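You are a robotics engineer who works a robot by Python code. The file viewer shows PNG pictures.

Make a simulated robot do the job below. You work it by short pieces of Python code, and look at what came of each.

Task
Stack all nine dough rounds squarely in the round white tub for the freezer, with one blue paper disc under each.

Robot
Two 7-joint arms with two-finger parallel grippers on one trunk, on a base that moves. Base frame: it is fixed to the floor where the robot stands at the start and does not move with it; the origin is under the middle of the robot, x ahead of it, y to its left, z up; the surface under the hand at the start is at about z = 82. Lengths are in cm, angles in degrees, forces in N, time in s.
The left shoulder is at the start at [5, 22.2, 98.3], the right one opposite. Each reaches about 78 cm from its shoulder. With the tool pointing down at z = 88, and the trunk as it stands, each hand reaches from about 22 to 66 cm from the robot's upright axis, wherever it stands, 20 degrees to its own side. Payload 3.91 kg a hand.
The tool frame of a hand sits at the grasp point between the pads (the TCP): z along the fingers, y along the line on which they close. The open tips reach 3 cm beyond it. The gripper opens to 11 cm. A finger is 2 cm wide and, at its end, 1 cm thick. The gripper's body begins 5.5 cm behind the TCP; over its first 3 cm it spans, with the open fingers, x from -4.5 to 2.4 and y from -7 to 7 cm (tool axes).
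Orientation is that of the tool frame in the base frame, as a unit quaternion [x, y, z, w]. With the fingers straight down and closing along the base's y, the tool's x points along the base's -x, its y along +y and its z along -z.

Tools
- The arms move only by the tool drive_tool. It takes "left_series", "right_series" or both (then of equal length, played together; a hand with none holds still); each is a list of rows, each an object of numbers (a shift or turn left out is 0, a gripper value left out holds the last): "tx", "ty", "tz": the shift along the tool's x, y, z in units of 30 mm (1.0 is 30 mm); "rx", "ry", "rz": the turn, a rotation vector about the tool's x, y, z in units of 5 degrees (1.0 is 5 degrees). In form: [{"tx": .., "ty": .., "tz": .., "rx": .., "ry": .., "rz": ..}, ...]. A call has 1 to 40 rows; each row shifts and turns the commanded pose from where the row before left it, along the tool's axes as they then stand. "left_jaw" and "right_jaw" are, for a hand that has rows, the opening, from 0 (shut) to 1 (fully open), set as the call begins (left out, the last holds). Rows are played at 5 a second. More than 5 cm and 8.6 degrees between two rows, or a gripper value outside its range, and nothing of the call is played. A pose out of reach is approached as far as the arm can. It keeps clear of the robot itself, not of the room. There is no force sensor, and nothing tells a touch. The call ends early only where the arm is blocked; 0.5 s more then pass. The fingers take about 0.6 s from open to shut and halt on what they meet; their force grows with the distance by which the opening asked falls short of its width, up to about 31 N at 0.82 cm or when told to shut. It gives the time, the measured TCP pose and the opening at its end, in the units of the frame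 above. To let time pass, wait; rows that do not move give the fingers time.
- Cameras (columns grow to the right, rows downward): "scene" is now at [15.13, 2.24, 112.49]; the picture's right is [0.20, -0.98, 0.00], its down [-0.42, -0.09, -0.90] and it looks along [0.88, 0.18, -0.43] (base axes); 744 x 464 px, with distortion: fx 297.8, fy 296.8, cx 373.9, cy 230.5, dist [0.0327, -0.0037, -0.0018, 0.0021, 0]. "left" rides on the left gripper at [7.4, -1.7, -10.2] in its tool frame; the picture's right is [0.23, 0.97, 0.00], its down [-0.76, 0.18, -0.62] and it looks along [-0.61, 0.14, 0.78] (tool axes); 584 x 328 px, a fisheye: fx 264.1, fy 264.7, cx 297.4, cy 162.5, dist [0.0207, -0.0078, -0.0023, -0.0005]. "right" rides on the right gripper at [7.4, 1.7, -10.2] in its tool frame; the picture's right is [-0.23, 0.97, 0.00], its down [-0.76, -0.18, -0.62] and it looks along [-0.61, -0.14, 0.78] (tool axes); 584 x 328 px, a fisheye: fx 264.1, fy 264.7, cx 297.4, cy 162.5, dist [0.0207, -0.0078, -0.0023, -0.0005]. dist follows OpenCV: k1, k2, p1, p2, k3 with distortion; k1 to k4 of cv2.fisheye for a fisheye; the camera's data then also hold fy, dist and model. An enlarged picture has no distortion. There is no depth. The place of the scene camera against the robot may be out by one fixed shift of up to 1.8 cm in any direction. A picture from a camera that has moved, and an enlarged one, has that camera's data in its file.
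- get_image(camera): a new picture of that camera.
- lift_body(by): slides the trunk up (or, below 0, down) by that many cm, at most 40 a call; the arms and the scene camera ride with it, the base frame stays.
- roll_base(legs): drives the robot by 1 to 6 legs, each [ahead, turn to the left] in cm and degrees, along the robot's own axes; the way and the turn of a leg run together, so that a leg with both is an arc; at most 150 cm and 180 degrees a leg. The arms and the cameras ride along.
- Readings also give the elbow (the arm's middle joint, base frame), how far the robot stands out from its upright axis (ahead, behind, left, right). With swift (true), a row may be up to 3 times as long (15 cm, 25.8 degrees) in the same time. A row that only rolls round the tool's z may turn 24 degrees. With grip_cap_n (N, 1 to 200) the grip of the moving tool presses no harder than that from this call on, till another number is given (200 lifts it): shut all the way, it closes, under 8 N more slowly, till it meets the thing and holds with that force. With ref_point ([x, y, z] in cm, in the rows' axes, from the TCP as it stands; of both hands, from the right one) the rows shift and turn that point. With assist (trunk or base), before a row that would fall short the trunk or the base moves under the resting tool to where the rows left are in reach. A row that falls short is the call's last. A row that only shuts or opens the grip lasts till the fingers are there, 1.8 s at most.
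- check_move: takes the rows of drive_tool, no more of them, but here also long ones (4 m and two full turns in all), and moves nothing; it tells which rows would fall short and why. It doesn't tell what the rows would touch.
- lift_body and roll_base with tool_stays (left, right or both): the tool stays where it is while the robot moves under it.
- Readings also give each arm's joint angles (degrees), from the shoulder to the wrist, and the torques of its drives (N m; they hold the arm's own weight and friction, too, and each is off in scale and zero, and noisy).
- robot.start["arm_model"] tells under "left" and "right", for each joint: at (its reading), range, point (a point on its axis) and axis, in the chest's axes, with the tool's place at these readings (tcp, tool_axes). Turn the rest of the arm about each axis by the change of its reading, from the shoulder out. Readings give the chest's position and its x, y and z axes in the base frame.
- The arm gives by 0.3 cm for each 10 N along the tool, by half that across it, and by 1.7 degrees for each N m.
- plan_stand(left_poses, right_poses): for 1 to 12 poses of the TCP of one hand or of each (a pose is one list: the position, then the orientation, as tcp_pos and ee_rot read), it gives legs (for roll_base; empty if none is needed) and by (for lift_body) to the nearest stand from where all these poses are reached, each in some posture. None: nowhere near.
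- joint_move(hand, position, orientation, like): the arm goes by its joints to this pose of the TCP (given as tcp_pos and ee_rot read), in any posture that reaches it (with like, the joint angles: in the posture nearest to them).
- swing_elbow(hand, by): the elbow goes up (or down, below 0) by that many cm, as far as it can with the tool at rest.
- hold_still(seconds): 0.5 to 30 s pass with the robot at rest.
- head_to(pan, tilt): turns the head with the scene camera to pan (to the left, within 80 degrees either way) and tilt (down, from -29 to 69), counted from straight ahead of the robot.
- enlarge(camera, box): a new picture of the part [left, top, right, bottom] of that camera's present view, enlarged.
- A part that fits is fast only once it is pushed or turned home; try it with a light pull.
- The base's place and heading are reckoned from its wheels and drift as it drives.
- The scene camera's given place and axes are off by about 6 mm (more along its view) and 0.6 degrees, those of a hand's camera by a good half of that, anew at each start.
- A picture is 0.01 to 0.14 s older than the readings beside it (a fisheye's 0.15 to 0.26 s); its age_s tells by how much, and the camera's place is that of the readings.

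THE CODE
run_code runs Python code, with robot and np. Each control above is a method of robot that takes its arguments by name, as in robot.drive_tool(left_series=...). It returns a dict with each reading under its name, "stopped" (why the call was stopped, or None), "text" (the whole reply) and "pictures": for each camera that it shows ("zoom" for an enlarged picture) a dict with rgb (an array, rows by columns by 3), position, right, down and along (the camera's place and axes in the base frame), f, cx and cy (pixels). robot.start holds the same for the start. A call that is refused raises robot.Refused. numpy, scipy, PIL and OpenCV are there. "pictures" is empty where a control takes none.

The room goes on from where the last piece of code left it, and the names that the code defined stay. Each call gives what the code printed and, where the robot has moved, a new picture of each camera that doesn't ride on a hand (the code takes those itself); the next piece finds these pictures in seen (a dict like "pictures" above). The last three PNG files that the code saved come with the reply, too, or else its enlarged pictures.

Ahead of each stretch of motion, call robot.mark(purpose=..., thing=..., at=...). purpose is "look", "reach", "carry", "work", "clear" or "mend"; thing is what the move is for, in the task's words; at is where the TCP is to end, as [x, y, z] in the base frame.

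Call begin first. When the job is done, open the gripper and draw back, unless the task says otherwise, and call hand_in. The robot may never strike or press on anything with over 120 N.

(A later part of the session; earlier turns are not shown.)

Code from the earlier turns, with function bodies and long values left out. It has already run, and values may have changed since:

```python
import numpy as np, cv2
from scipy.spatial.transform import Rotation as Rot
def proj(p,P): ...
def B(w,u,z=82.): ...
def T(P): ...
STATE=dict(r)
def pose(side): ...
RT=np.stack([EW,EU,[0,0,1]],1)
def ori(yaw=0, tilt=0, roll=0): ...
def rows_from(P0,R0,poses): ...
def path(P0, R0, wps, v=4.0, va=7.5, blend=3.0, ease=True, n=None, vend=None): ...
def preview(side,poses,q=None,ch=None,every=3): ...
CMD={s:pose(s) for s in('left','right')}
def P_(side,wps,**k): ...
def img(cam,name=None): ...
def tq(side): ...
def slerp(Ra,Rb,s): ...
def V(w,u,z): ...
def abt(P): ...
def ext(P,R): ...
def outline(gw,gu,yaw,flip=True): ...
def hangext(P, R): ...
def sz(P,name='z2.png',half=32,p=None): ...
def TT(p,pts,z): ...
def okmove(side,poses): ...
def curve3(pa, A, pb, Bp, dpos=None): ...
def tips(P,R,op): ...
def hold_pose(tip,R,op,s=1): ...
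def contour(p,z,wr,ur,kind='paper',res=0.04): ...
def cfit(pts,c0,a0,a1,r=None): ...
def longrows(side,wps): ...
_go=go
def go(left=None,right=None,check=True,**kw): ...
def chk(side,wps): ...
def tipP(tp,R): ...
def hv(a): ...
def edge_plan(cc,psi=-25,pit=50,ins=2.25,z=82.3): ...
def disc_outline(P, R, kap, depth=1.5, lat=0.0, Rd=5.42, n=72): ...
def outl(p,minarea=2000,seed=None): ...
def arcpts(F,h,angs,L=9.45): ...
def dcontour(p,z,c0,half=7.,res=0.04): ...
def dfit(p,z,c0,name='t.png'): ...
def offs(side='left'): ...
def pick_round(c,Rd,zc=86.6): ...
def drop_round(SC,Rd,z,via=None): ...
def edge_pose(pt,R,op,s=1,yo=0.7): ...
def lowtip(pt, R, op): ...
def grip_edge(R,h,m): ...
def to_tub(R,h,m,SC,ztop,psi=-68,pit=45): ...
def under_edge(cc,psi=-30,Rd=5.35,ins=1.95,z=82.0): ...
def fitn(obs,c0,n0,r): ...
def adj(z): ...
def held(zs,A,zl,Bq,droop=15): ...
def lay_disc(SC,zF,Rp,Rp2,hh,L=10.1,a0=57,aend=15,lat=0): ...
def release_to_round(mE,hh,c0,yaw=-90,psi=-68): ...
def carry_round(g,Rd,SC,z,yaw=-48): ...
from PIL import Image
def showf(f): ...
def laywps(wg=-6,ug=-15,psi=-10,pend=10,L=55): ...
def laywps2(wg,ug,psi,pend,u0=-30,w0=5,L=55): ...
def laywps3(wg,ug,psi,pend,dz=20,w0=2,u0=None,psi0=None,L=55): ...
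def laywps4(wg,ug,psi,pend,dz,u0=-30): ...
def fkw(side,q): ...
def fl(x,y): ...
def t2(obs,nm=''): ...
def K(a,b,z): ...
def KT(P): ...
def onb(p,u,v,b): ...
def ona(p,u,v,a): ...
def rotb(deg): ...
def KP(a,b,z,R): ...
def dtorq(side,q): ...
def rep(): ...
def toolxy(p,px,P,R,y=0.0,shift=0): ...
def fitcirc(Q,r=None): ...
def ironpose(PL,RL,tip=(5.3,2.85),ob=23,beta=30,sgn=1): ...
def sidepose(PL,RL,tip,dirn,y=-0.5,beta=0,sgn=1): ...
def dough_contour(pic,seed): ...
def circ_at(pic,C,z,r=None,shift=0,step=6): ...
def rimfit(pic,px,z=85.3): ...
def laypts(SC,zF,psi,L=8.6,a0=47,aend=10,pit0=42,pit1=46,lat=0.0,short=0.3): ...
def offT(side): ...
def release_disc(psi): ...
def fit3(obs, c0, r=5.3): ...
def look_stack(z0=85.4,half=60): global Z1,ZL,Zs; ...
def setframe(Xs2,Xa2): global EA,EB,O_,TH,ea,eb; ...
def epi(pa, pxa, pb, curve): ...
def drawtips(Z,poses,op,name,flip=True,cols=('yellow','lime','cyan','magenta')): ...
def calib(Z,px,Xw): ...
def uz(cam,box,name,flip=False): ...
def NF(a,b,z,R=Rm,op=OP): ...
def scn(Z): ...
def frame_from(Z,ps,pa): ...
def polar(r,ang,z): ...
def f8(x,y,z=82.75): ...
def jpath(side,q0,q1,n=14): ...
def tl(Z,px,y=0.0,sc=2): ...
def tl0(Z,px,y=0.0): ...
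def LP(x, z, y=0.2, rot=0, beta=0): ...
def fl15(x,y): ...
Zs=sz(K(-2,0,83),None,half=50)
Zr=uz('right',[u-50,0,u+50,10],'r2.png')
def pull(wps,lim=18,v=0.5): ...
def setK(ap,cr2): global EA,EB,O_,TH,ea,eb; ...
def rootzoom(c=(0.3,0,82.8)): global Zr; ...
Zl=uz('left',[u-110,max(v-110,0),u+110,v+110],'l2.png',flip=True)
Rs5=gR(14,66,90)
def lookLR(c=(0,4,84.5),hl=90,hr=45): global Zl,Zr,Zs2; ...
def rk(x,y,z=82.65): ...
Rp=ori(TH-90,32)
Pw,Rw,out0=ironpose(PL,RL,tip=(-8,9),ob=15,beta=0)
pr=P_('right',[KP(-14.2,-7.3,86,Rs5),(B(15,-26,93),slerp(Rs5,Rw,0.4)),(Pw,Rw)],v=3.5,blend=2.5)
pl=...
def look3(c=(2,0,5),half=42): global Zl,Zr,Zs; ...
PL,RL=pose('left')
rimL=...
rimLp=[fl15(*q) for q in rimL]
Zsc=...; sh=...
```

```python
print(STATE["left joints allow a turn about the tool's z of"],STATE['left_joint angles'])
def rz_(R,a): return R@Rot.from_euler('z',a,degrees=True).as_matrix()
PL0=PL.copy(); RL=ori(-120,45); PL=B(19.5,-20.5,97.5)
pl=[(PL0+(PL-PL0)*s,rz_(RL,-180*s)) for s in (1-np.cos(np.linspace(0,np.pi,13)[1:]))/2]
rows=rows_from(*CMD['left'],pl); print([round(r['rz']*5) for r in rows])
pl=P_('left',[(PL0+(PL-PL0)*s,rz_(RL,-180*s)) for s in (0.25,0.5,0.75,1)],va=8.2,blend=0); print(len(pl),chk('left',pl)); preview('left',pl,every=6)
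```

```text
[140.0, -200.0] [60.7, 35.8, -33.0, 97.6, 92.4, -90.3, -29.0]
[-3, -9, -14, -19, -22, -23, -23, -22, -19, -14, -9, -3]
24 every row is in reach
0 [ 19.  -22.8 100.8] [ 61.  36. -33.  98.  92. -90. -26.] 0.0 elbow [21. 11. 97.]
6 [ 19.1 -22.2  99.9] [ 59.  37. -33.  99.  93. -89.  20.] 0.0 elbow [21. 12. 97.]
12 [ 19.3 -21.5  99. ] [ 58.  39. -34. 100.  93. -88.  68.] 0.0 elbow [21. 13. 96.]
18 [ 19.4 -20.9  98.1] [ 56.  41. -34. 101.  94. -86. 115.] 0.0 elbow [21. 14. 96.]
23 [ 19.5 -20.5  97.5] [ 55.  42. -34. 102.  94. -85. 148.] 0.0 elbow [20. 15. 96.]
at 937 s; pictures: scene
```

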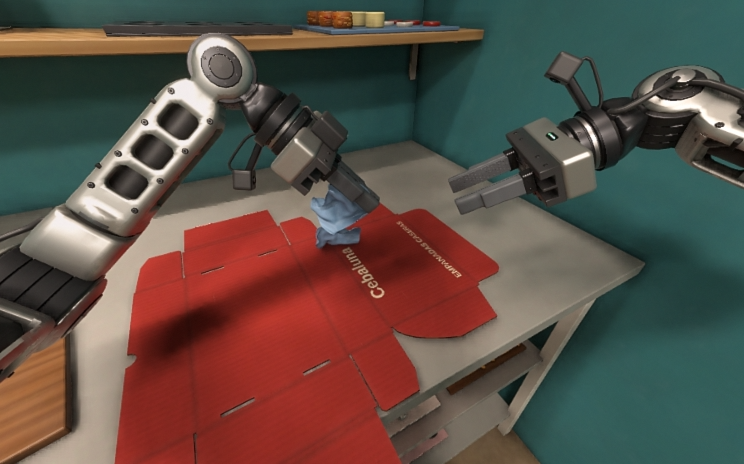

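```python
Pw,Rw,out0=ironpose(PL,RL,tip=(-13,3.0),ob=15,beta=0)
pr=path(*CMD['right'],[(Pw,Rw)],n=len(pl))
go(left=pl,right=pr,quiet=True); print(STATE['left_width'],STATE['left_joint angles'],offT('left'),offT('right'))
def look3(c=(2,0,5),half=42,flipL=False):
    global Zs,Zl,Zr
    X=PL+RL@np.array(c,float)
    Zs=sz(X,'s.png',half=half); Image.open('s.png').resize((1116,693),Image.BICUBIC).save('s.png')
    def box(u,v,h): return [max(u-h,0),v-h,u+h,v+h] if v>h else [max(u-h,0),0,u+h,max(2*v,10)]
    pL=img('left'); u,v=proj(pL,X)[0]; d=np.linalg.norm(X-np.array(pL['position'])); h=min(264*6.5/d,150)+max(0,-v)
    Zl=uz('left',box(u,v,h),'l.png',flip=flipL); Image.open('l.png').resize((876,876),Image.BICUBIC).save('l.png')
    pR=img('right'); u,v=proj(pR,X)[0]; d=np.linalg.norm(X-np.array(pR['position'])); h=min(264*6.5/d,150)+max(0,-v)
    Zr=uz('right',box(u,v,h),'r.png'); Image.open('r.png').resize((876,876),Image.BICUBIC).save('r.png')
look3((-4,0,0))
```

```text
0.16 [56.0, 43.4, -36.0, 101.7, 95.5, -84.0, 147.4] [-0.01  0.18  0.03] [-0.16 -0.01  0.06]
at 942 s; pictures: scene, s.png, l.png, r.png
```

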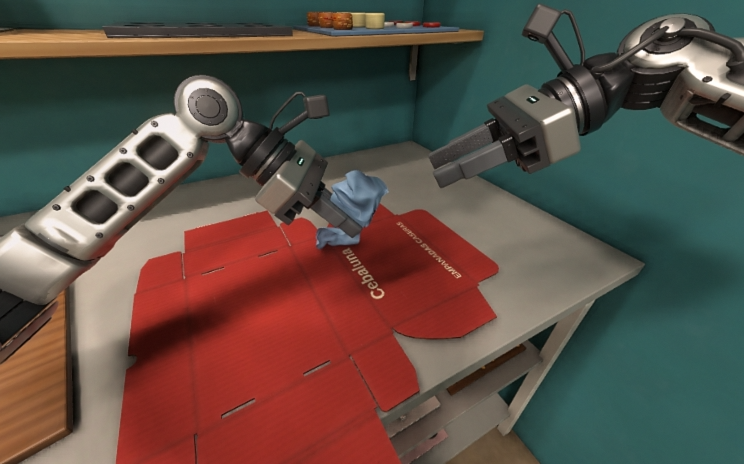

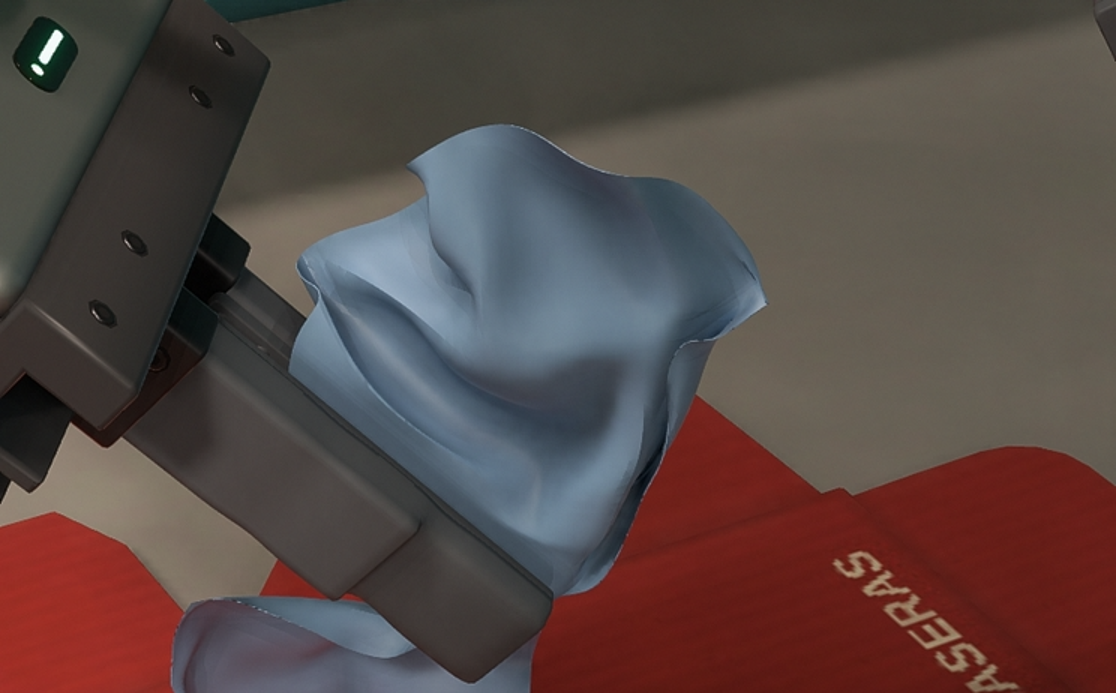

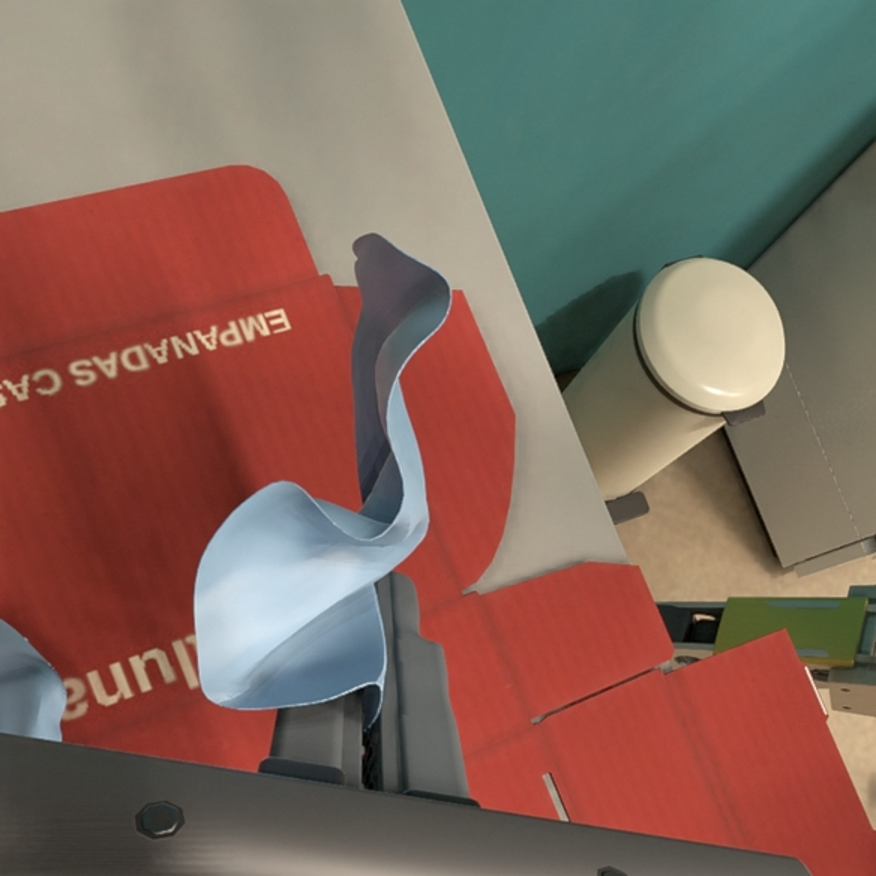

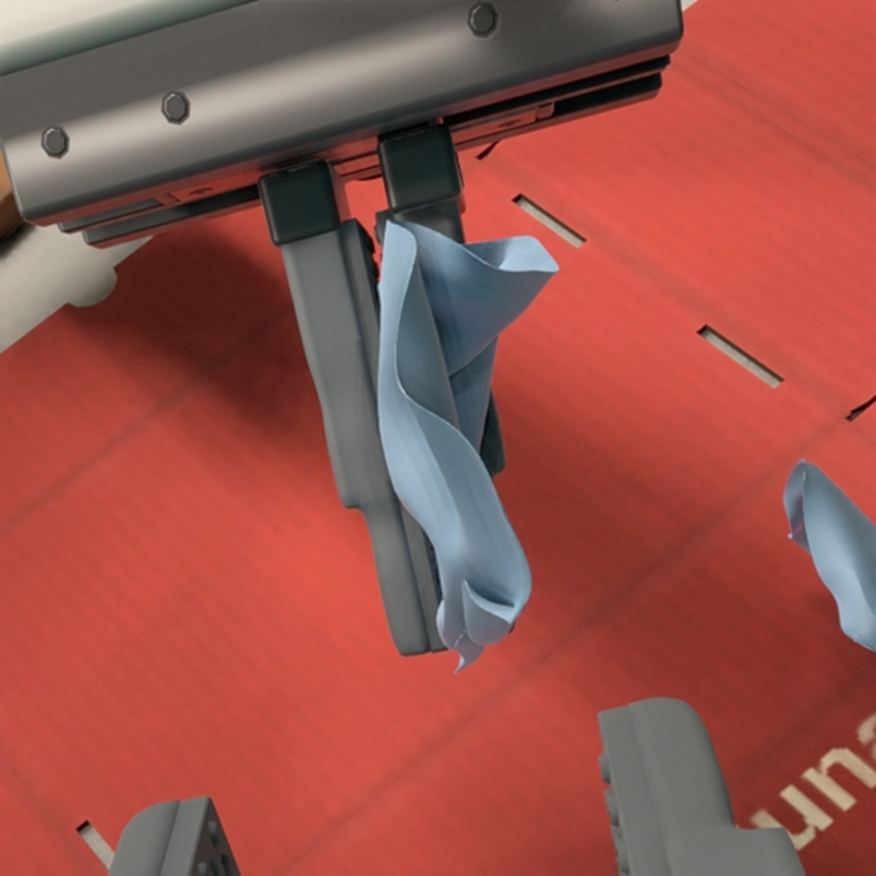

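```python
Zsc,sh=calib(Zs,[(474/1.5,682/1.5),(551/1.5,603/1.5)],[PL+RL@np.array([0.95,-1.05,2.95]),PL+RL@np.array([-0.95,-1.05,2.95])]); print(sh)
rimR=np.array([(388,222),(415,240),(402,310),(397,380),(415,402),(455,432),(490,480),(515,540),(531,585),(515,622)])/1.5
for q in [(408,166),(450,140),(510,125),(560,148),(620,174),(680,185),(730,235),(765,303)]:
    X,e=epi(Zsc,(q[0]/1.5,q[1]/1.5),Zr,rimR); print(q,(RL.T@(X-PL)).round(1),e,(proj(Zr,X)[0]*1.5).round())
Pg,Rg,out0=ironpose(PL,RL,tip=(-5.4,-0.4),ob=15,beta=0); Pg=Pg+0.6*RL[:,1]
drawtips(Zsc,[(Pg,Rg)],0.2,'a.png',flip=False); drawtips(Zr,[(Pg,Rg)],4.2,'b.png',flip=False)
```

```text
[ 0.01 -0.15  0.09]
(408, 166) [-4.8  0.2 -3.8] 9.3 [388. 216.]
(450, 140) [-5.5  0.2 -3.6] 5.4 [388. 218.]
(510, 125) [-6.3  0.5 -3.1] 0.3 [414. 247.]
(560, 148) [-6.6  0.2 -2.4] 0.5 [403. 307.]
(620, 174) [-7.1 -0.  -1.5] 0.8 [397. 379.]
(680, 185) [-7.3  0.7 -0.5] 0.8 [466. 446.]
(730, 235) [-7.2  1.1  0.8] 0.2 [514. 537.]
(765, 303) [-6.8  0.9  2. ] 0.1 [515. 622.]
at 942 s; pictures: a.png, b.png
```

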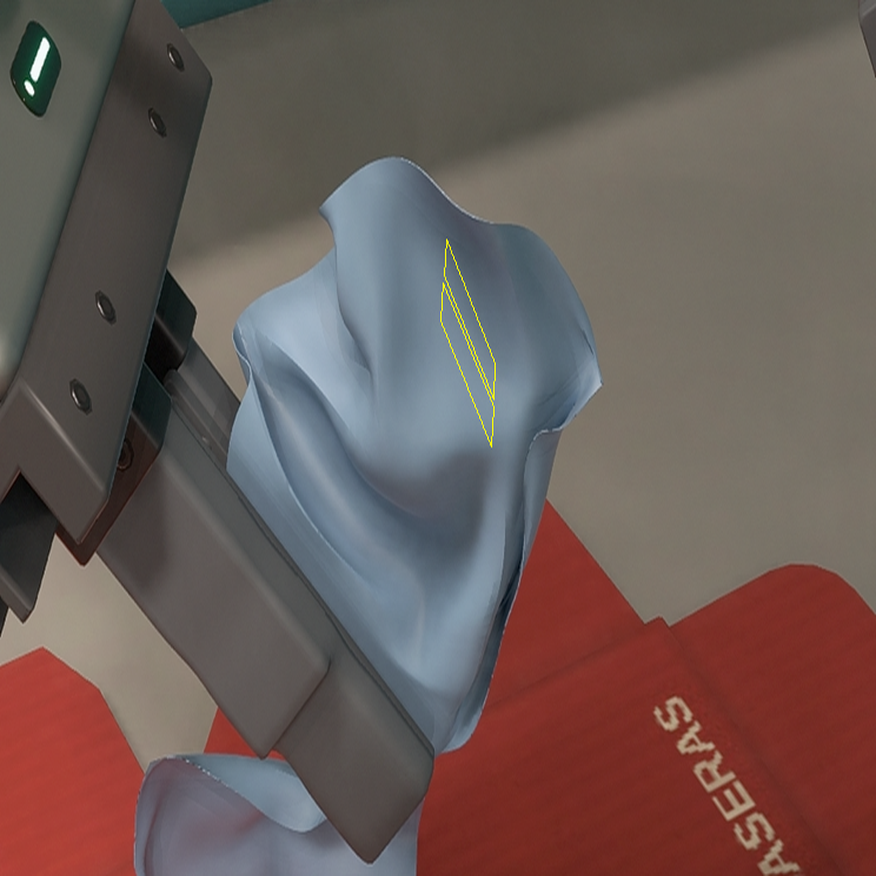

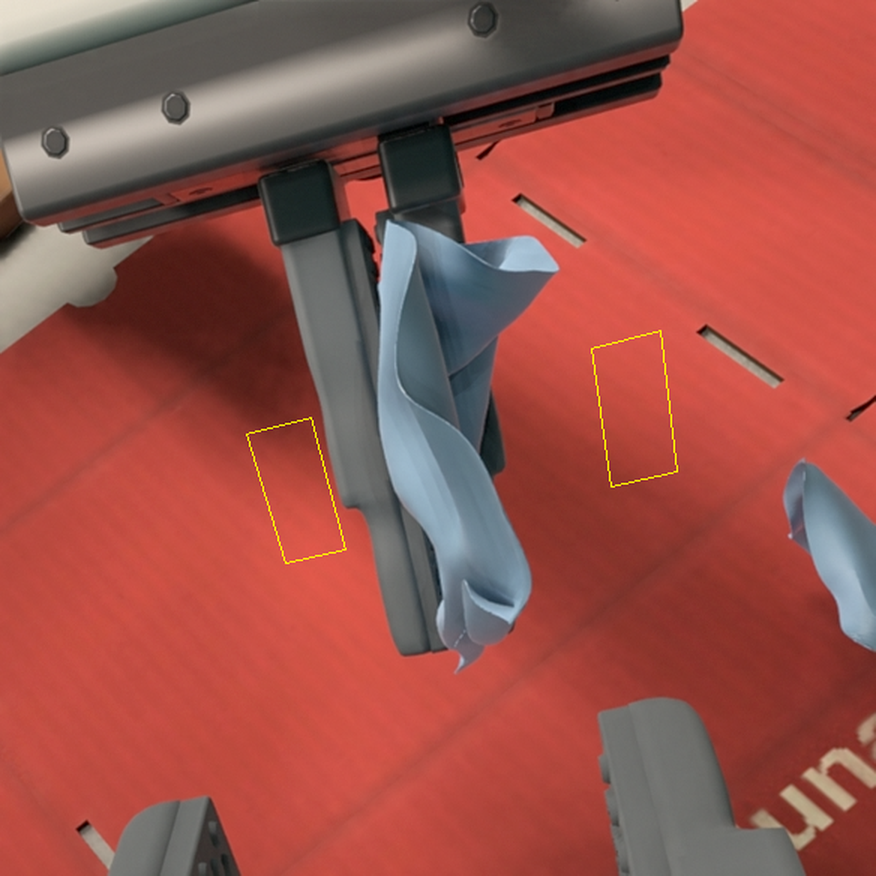

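```python
def RP(x,z,y=0.0,ob=15,beta=0,sgn=1):
    P,R,_=ironpose(PL,RL,tip=(x,z),ob=ob,beta=beta,sgn=sgn); return (P+y*RL[:,1],R)
g0=RP(-5.4,-0.7,0.5,0)
go(right=P_('right',[(g0[0]-3.5*g0[1][:,2],g0[1]),g0],v=2,blend=1),quiet=True)
look3((-4,0,0)); Image.open('r.png').save('r0.png')
print(offT('right'))
```

```text
[-0.04  0.19  0.13]
at 944 s; pictures: scene, l.png, r.png, r0.png
```

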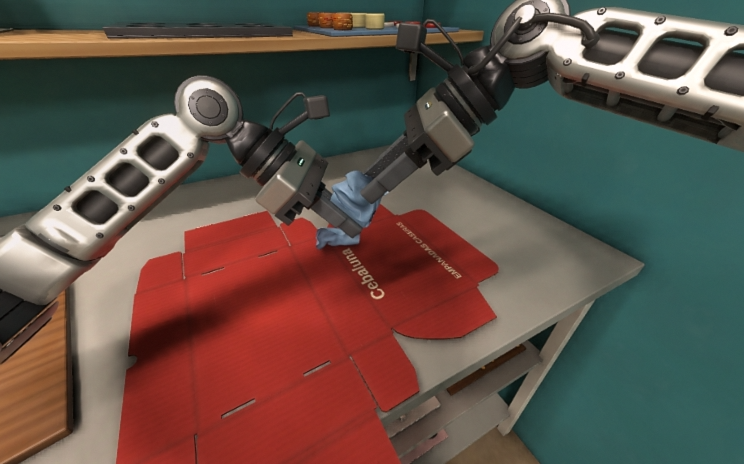

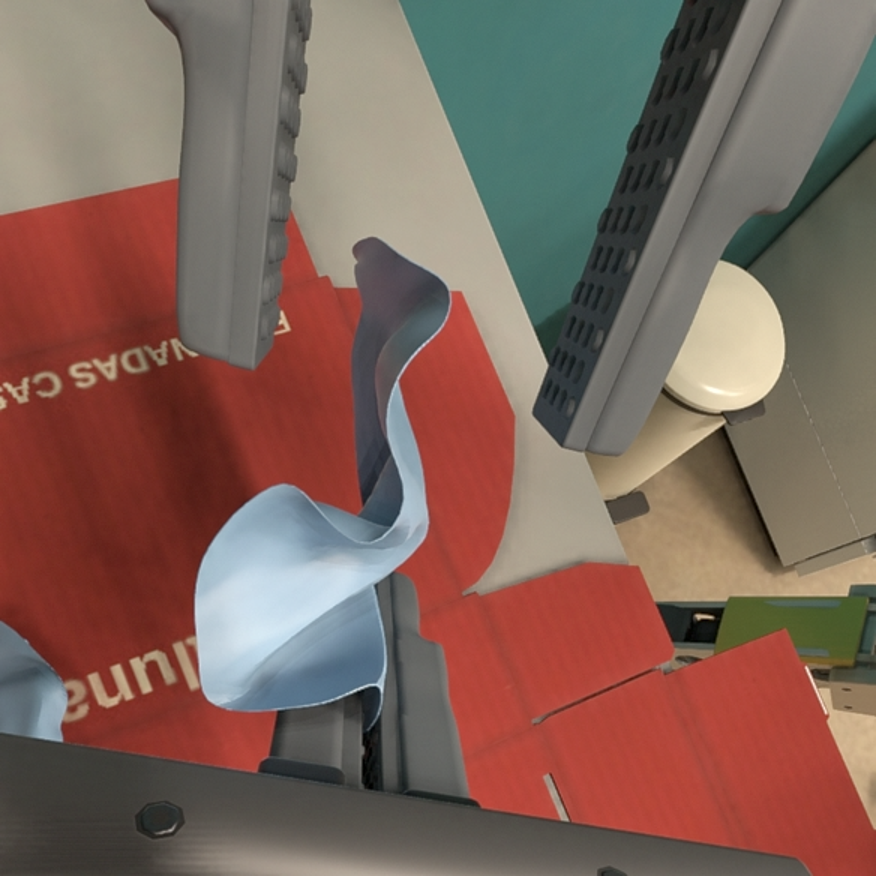

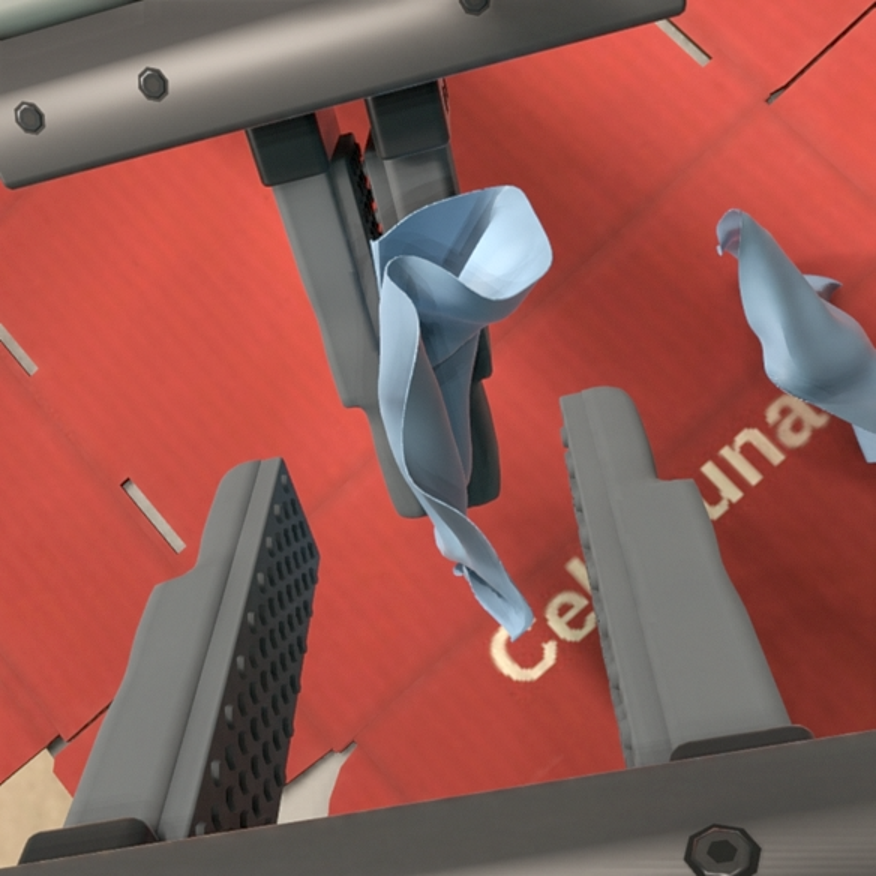

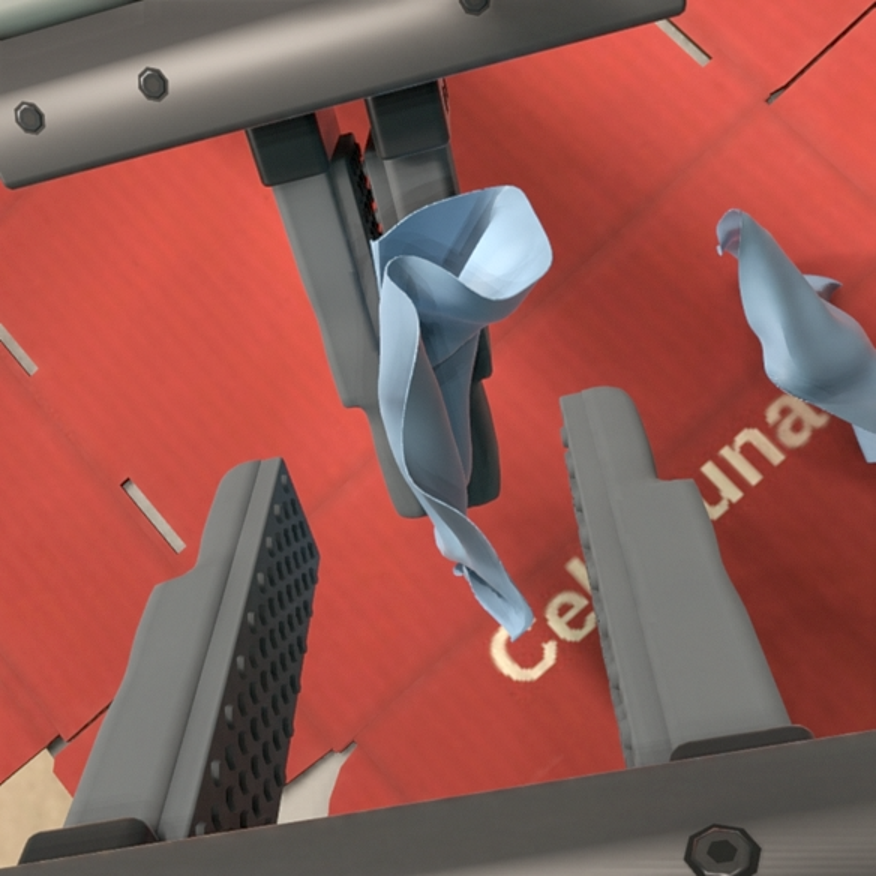

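```python
go(right=[CMD['right']],rj=0,cap=200,quiet=True); print(STATE['right_width'])
T0l=tq('left').copy(); T0r=tq('right').copy()
_go(right=P_('right',[RP(-6.7,1.2,0.0,22)],v=0.6,va=5),quiet=True); rep()
look3((-4.3,0,0))
```

```text
0.17
L tip [-16.45   0.43  95.33] off [-0.12  0.26 -0.06] w 0.16 F [-1.3 -2.5  0.9] | R off [-0.15  0.08 -0.  ] F [ 2.8 -0.1 -2. ]
at 947 s; pictures: scene, s.png, l.png, r.png
```

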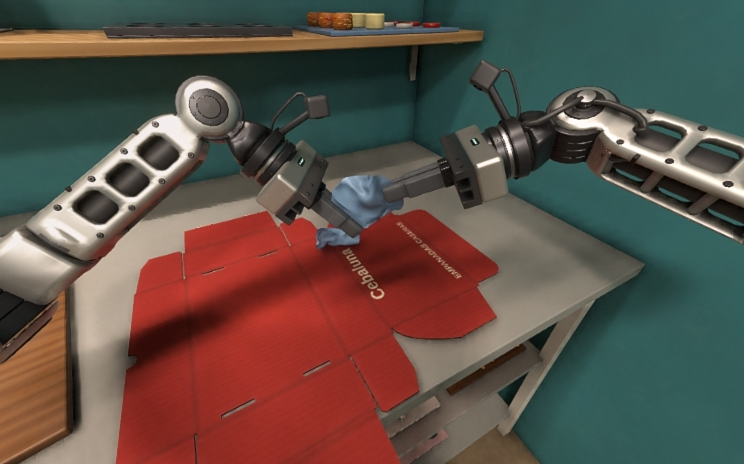

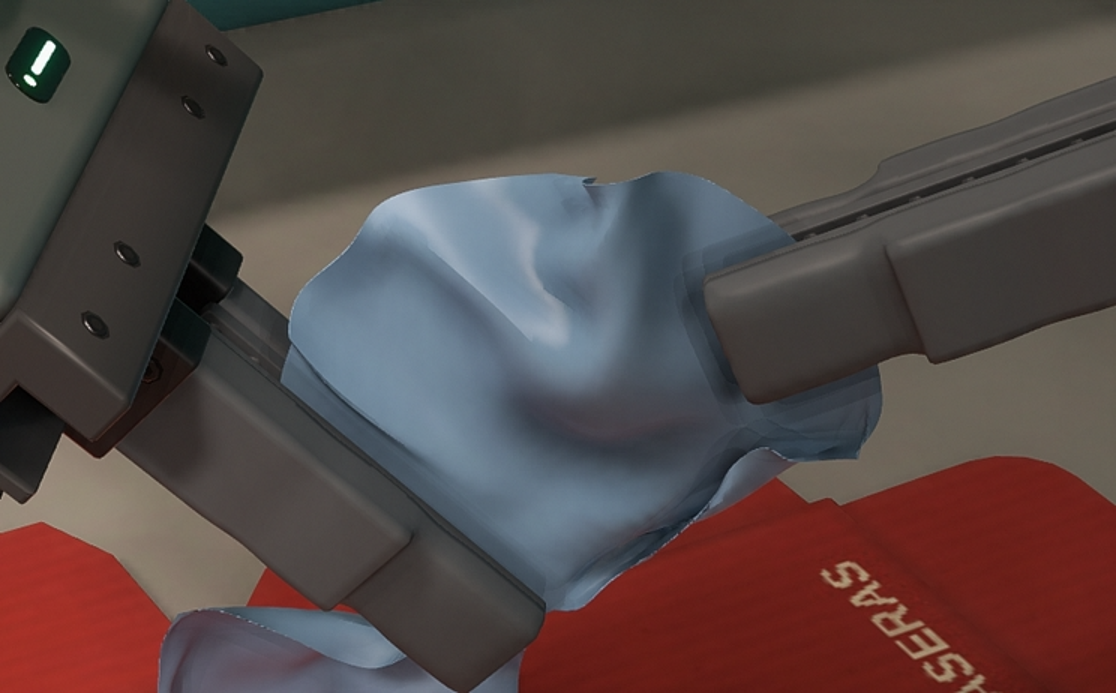

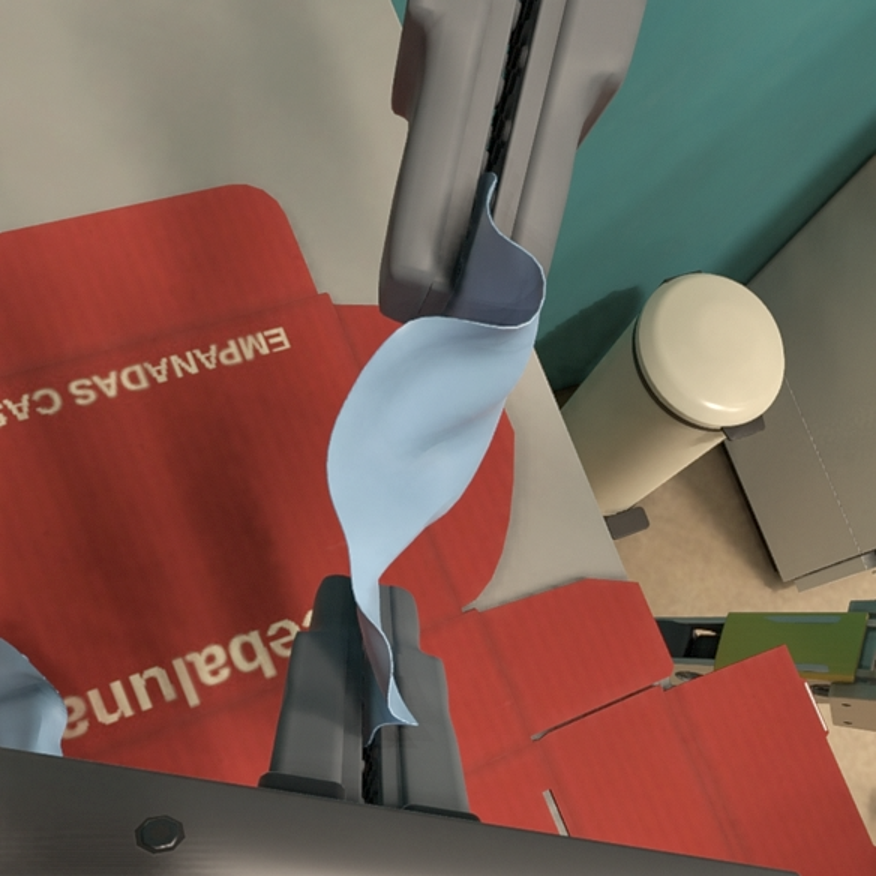

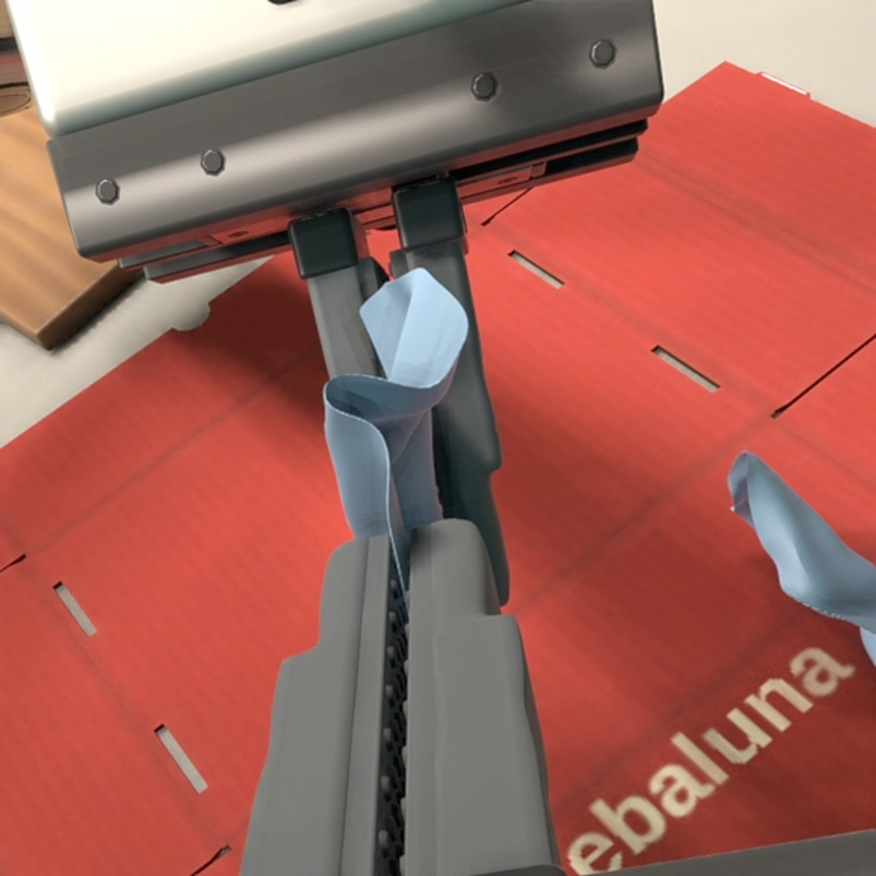

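```python
_go(right=P_('right',[RP(-7.05,2.5,0.0,36)],v=0.5,va=4),quiet=True); rep()
look3((-4.3,0,0.5))
```

```text
L tip [-16.49   0.63  95.31] off [-0.15  0.06 -0.07] w 0.16 F [-2.7 -3.6  1.1] | R off [-0.08  0.26  0.  ] F [ 6.5  0.8 -2.5]
at 948 s; pictures: scene, s.png, l.png, r.png
```

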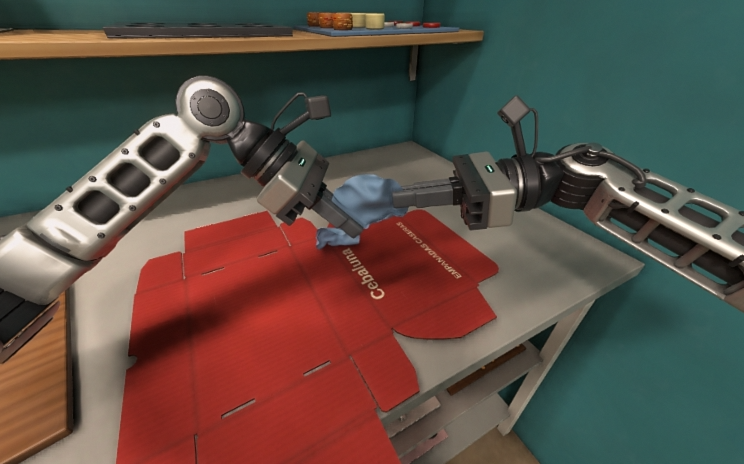

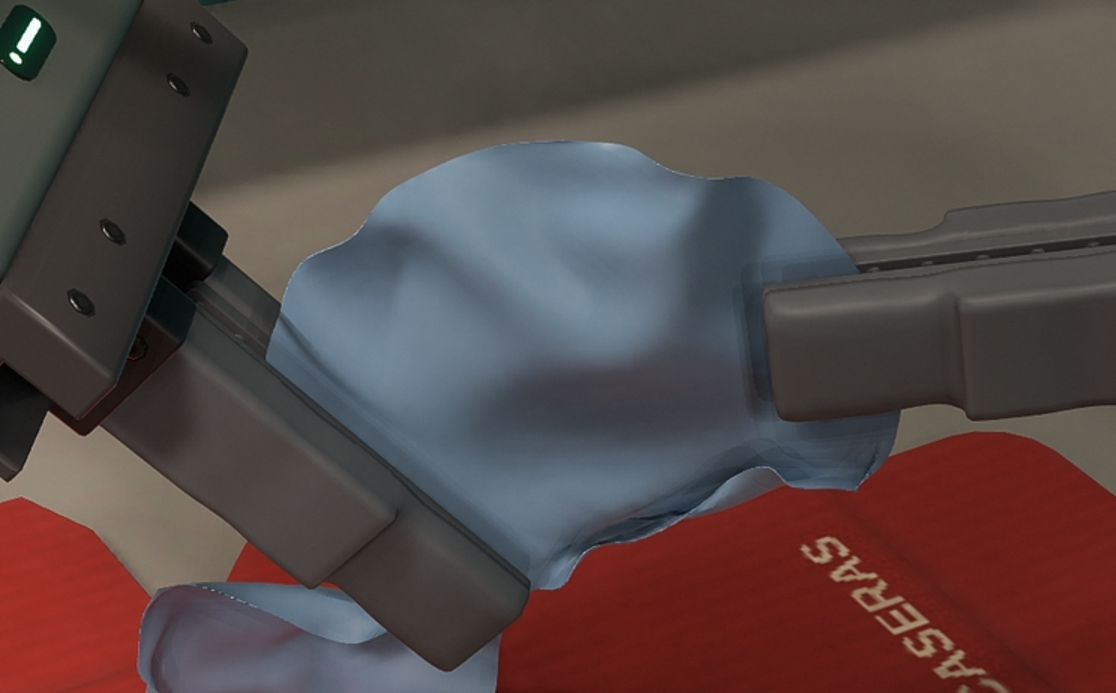

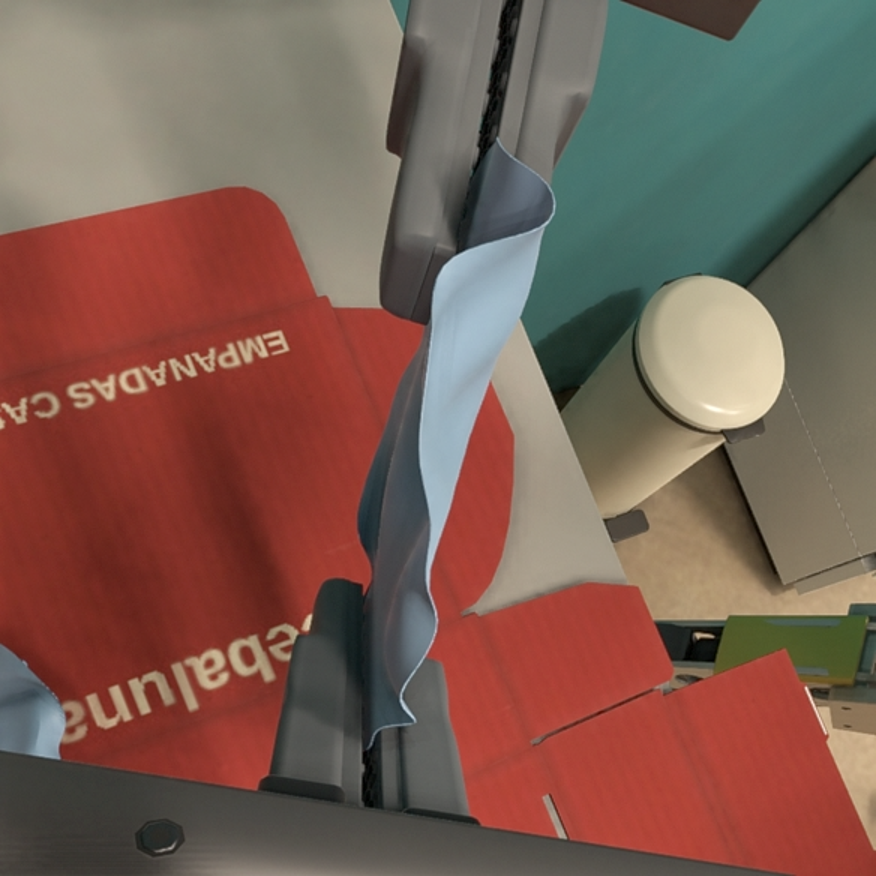

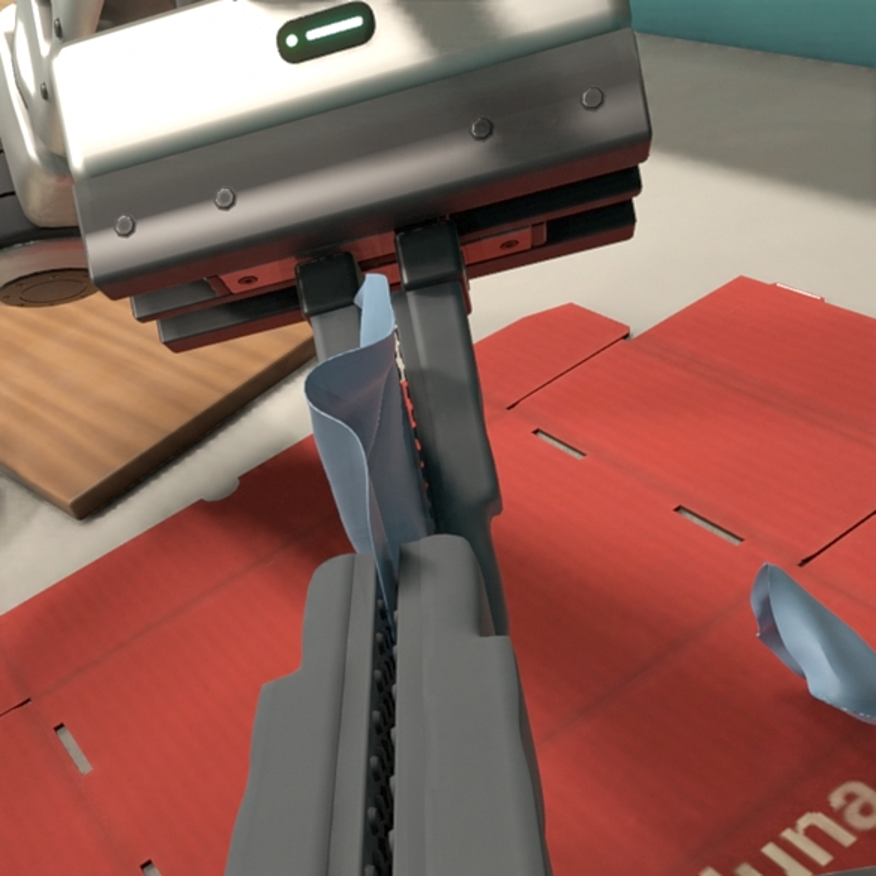

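```python
def LP(x,z,y=0.0,rot=0,beta=0,roll=180):
    R=RL@Rot.from_euler('y',-rot,degrees=True).as_matrix()@Rot.from_euler('z',beta+roll,degrees=True).as_matrix()
    return (PL+RL@np.array([x,y,z])-3*R[:,2],R)
go(left=[CMD['left']]*2,lj=4.6,quiet=True)
pl=P_('left',[LP(-1.0,-0.5,0)],v=1.0); pr=path(*CMD['right'],[RP(-7.3,2.3,0.0,15)],n=len(pl))
go(left=pl,right=pr,quiet=True); print(STATE['right_width'])
look3((-4.3,0,1.3))
```

```text
0.17
at 950 s; pictures: scene, s.png, l.png, r.png
```

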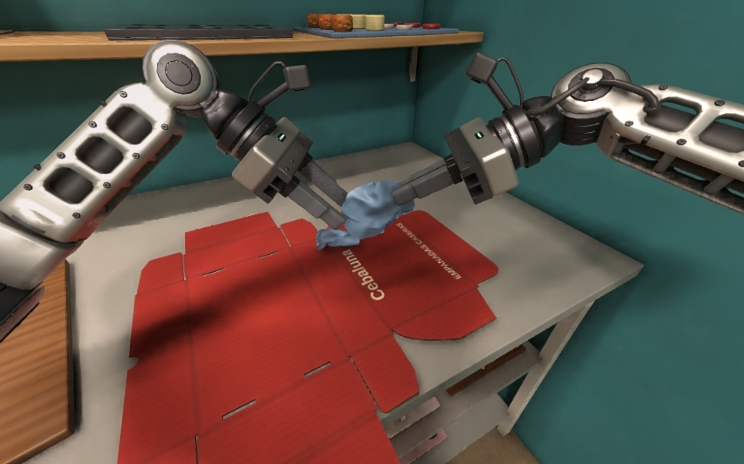

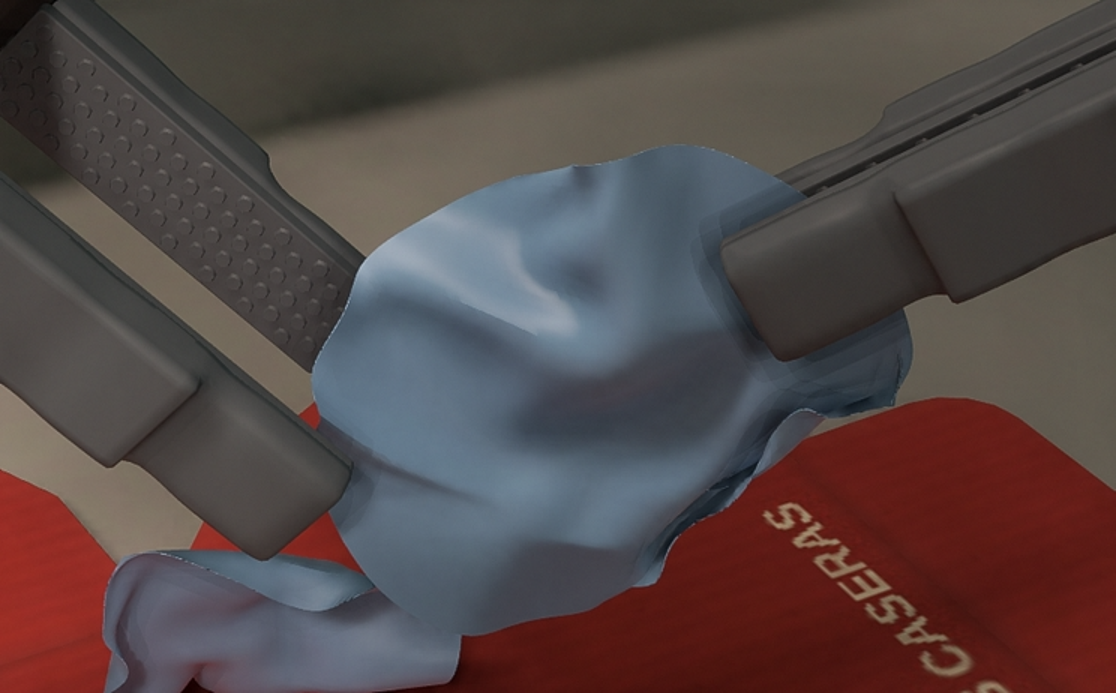

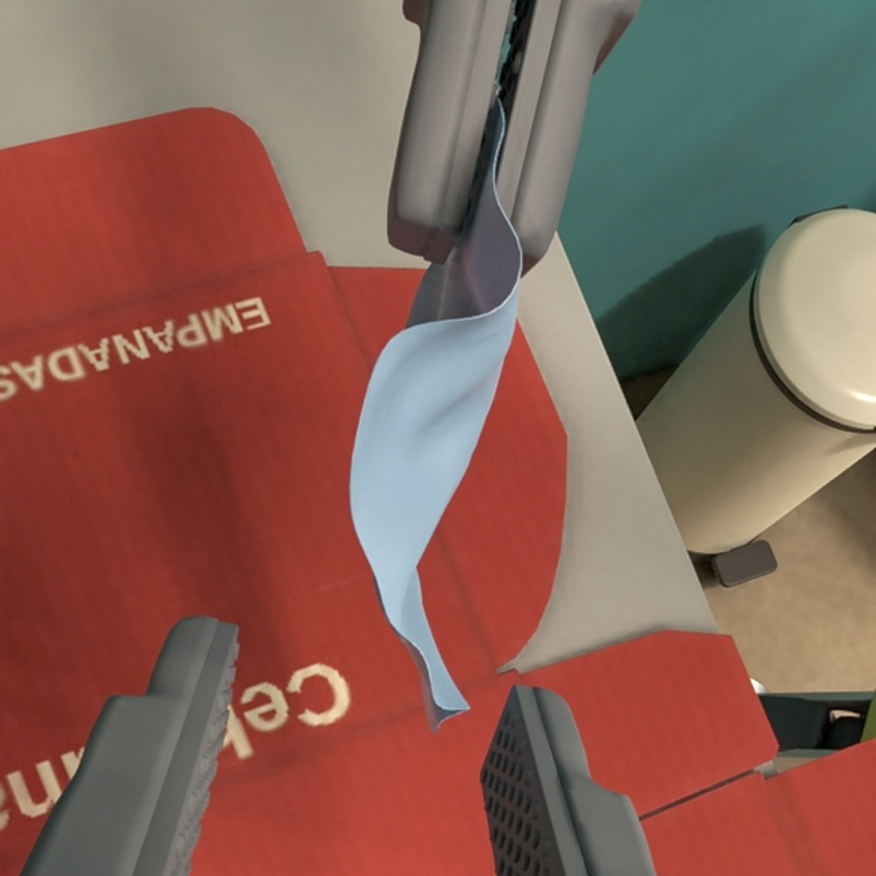

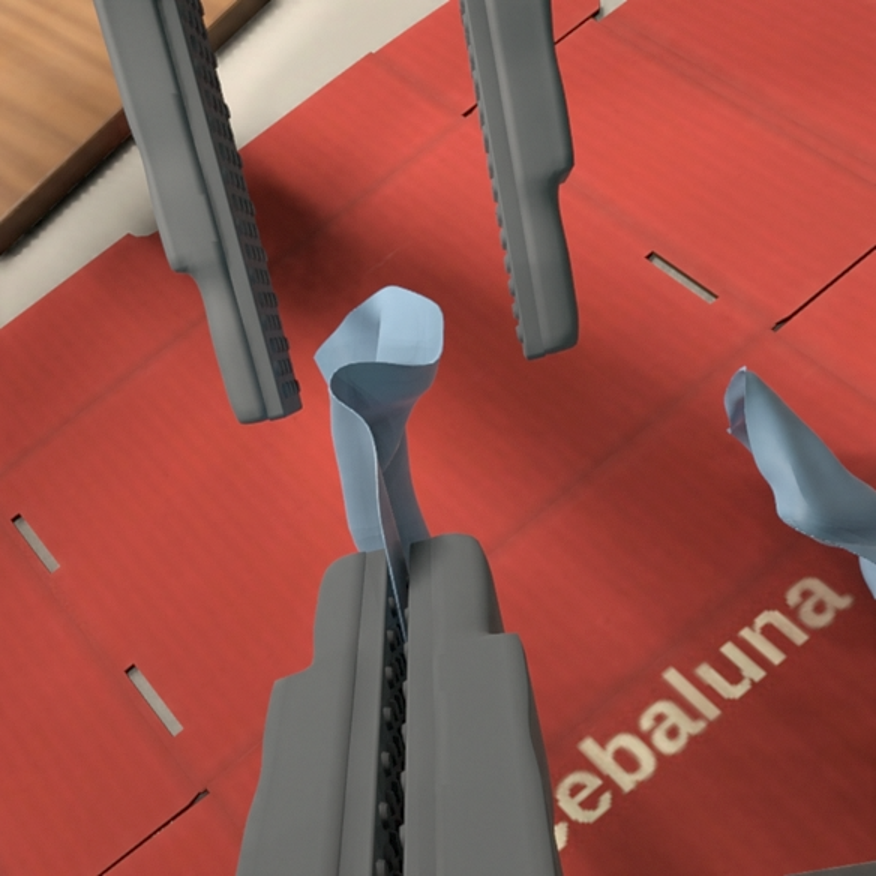

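```python
Zsc=dict(Zs); Zsc['position']=np.array(Zs['position'])+RT@sh
def tl0(Z,px,y=0.0,sc=1.5): return toolxy(Z,[(u/sc,v/sc) for u,v in px],PL,RL,y).round(2)[:,[0,2]]
Q=tl0(Zsc,[(800,195),(680,145),(575,167),(470,192),(365,260),(313,380),(335,520),(400,605),(470,636),(560,615),(655,585),(680,530),(750,480),(810,412),(893,405),(912,340)],0.1); print(Q)
print(fitcirc(Q[:9]))
print(tl0(Zsc,[(640,565),(700,500),(760,430)],0.1))
```

```text
[[-9.09  1.94]
 [-8.34  0.02]
 [-6.91 -0.84]
 [-5.43 -1.68]
 [-3.35 -2.02]
 [-1.06 -1.11]
 [ 0.79  1.02]
 [ 1.33  3.04]
 [ 0.94  4.37]
 [-0.55  5.14]
 [-2.21  5.83]
 [-3.33  5.28]
 [-4.9   5.35]
 [-6.53  5.04]
 [-7.6   5.88]
 [-8.64  5.15]]
(array([-4.  ,  3.24,  5.22]), array([ 0.03,  0.18, -0.21, -0.1 ,  0.07,  0.02,  0.05,  0.11, -0.16]))
[[-2.32  5.34]
 [-4.01  5.06]
 [-5.7   4.73]]
at 950 s; pictures: none, as the robot has not moved
```

```python
wps=[LP(-1.8,-3.3,0,roll=172),LP(-2.5,-3.8,0,roll=135),LP(-3,-3.8,0,roll=90),LP(-3.5,-3.8,0,roll=45),LP(-4,-3.3,0.2,roll=5),LP(-4,0.1,0.2,roll=0)]
print(RL.T@CMD['left'][1][:,0])
# the hand is at roll -180: undo it the way it came
wps=[LP(-1.8,-3.3,0,roll=-172),LP(-2.5,-3.8,0,roll=-135),LP(-3,-3.8,0,roll=-90),LP(-3.5,-3.8,0,roll=-45),LP(-4,-3.3,0.2,roll=-5),LP(-4,0.1,0.2,roll=0)]
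pl=P_('left',wps,v=1.5,va=8.2,blend=0.3); print(len(pl),chk('left',pl))
go(left=pl,lj=4.0,quiet=True); print(STATE['left_joint angles'])
look3((-4,0,2.5),flipL=True)
```

```text
[-1.  0.  0.]
27 every row is in reach
[59.4, 35.6, -28.4, 99.3, 92.0, -94.4, -27.8]
at 956 s; pictures: scene, s.png, l.png, r.png
```

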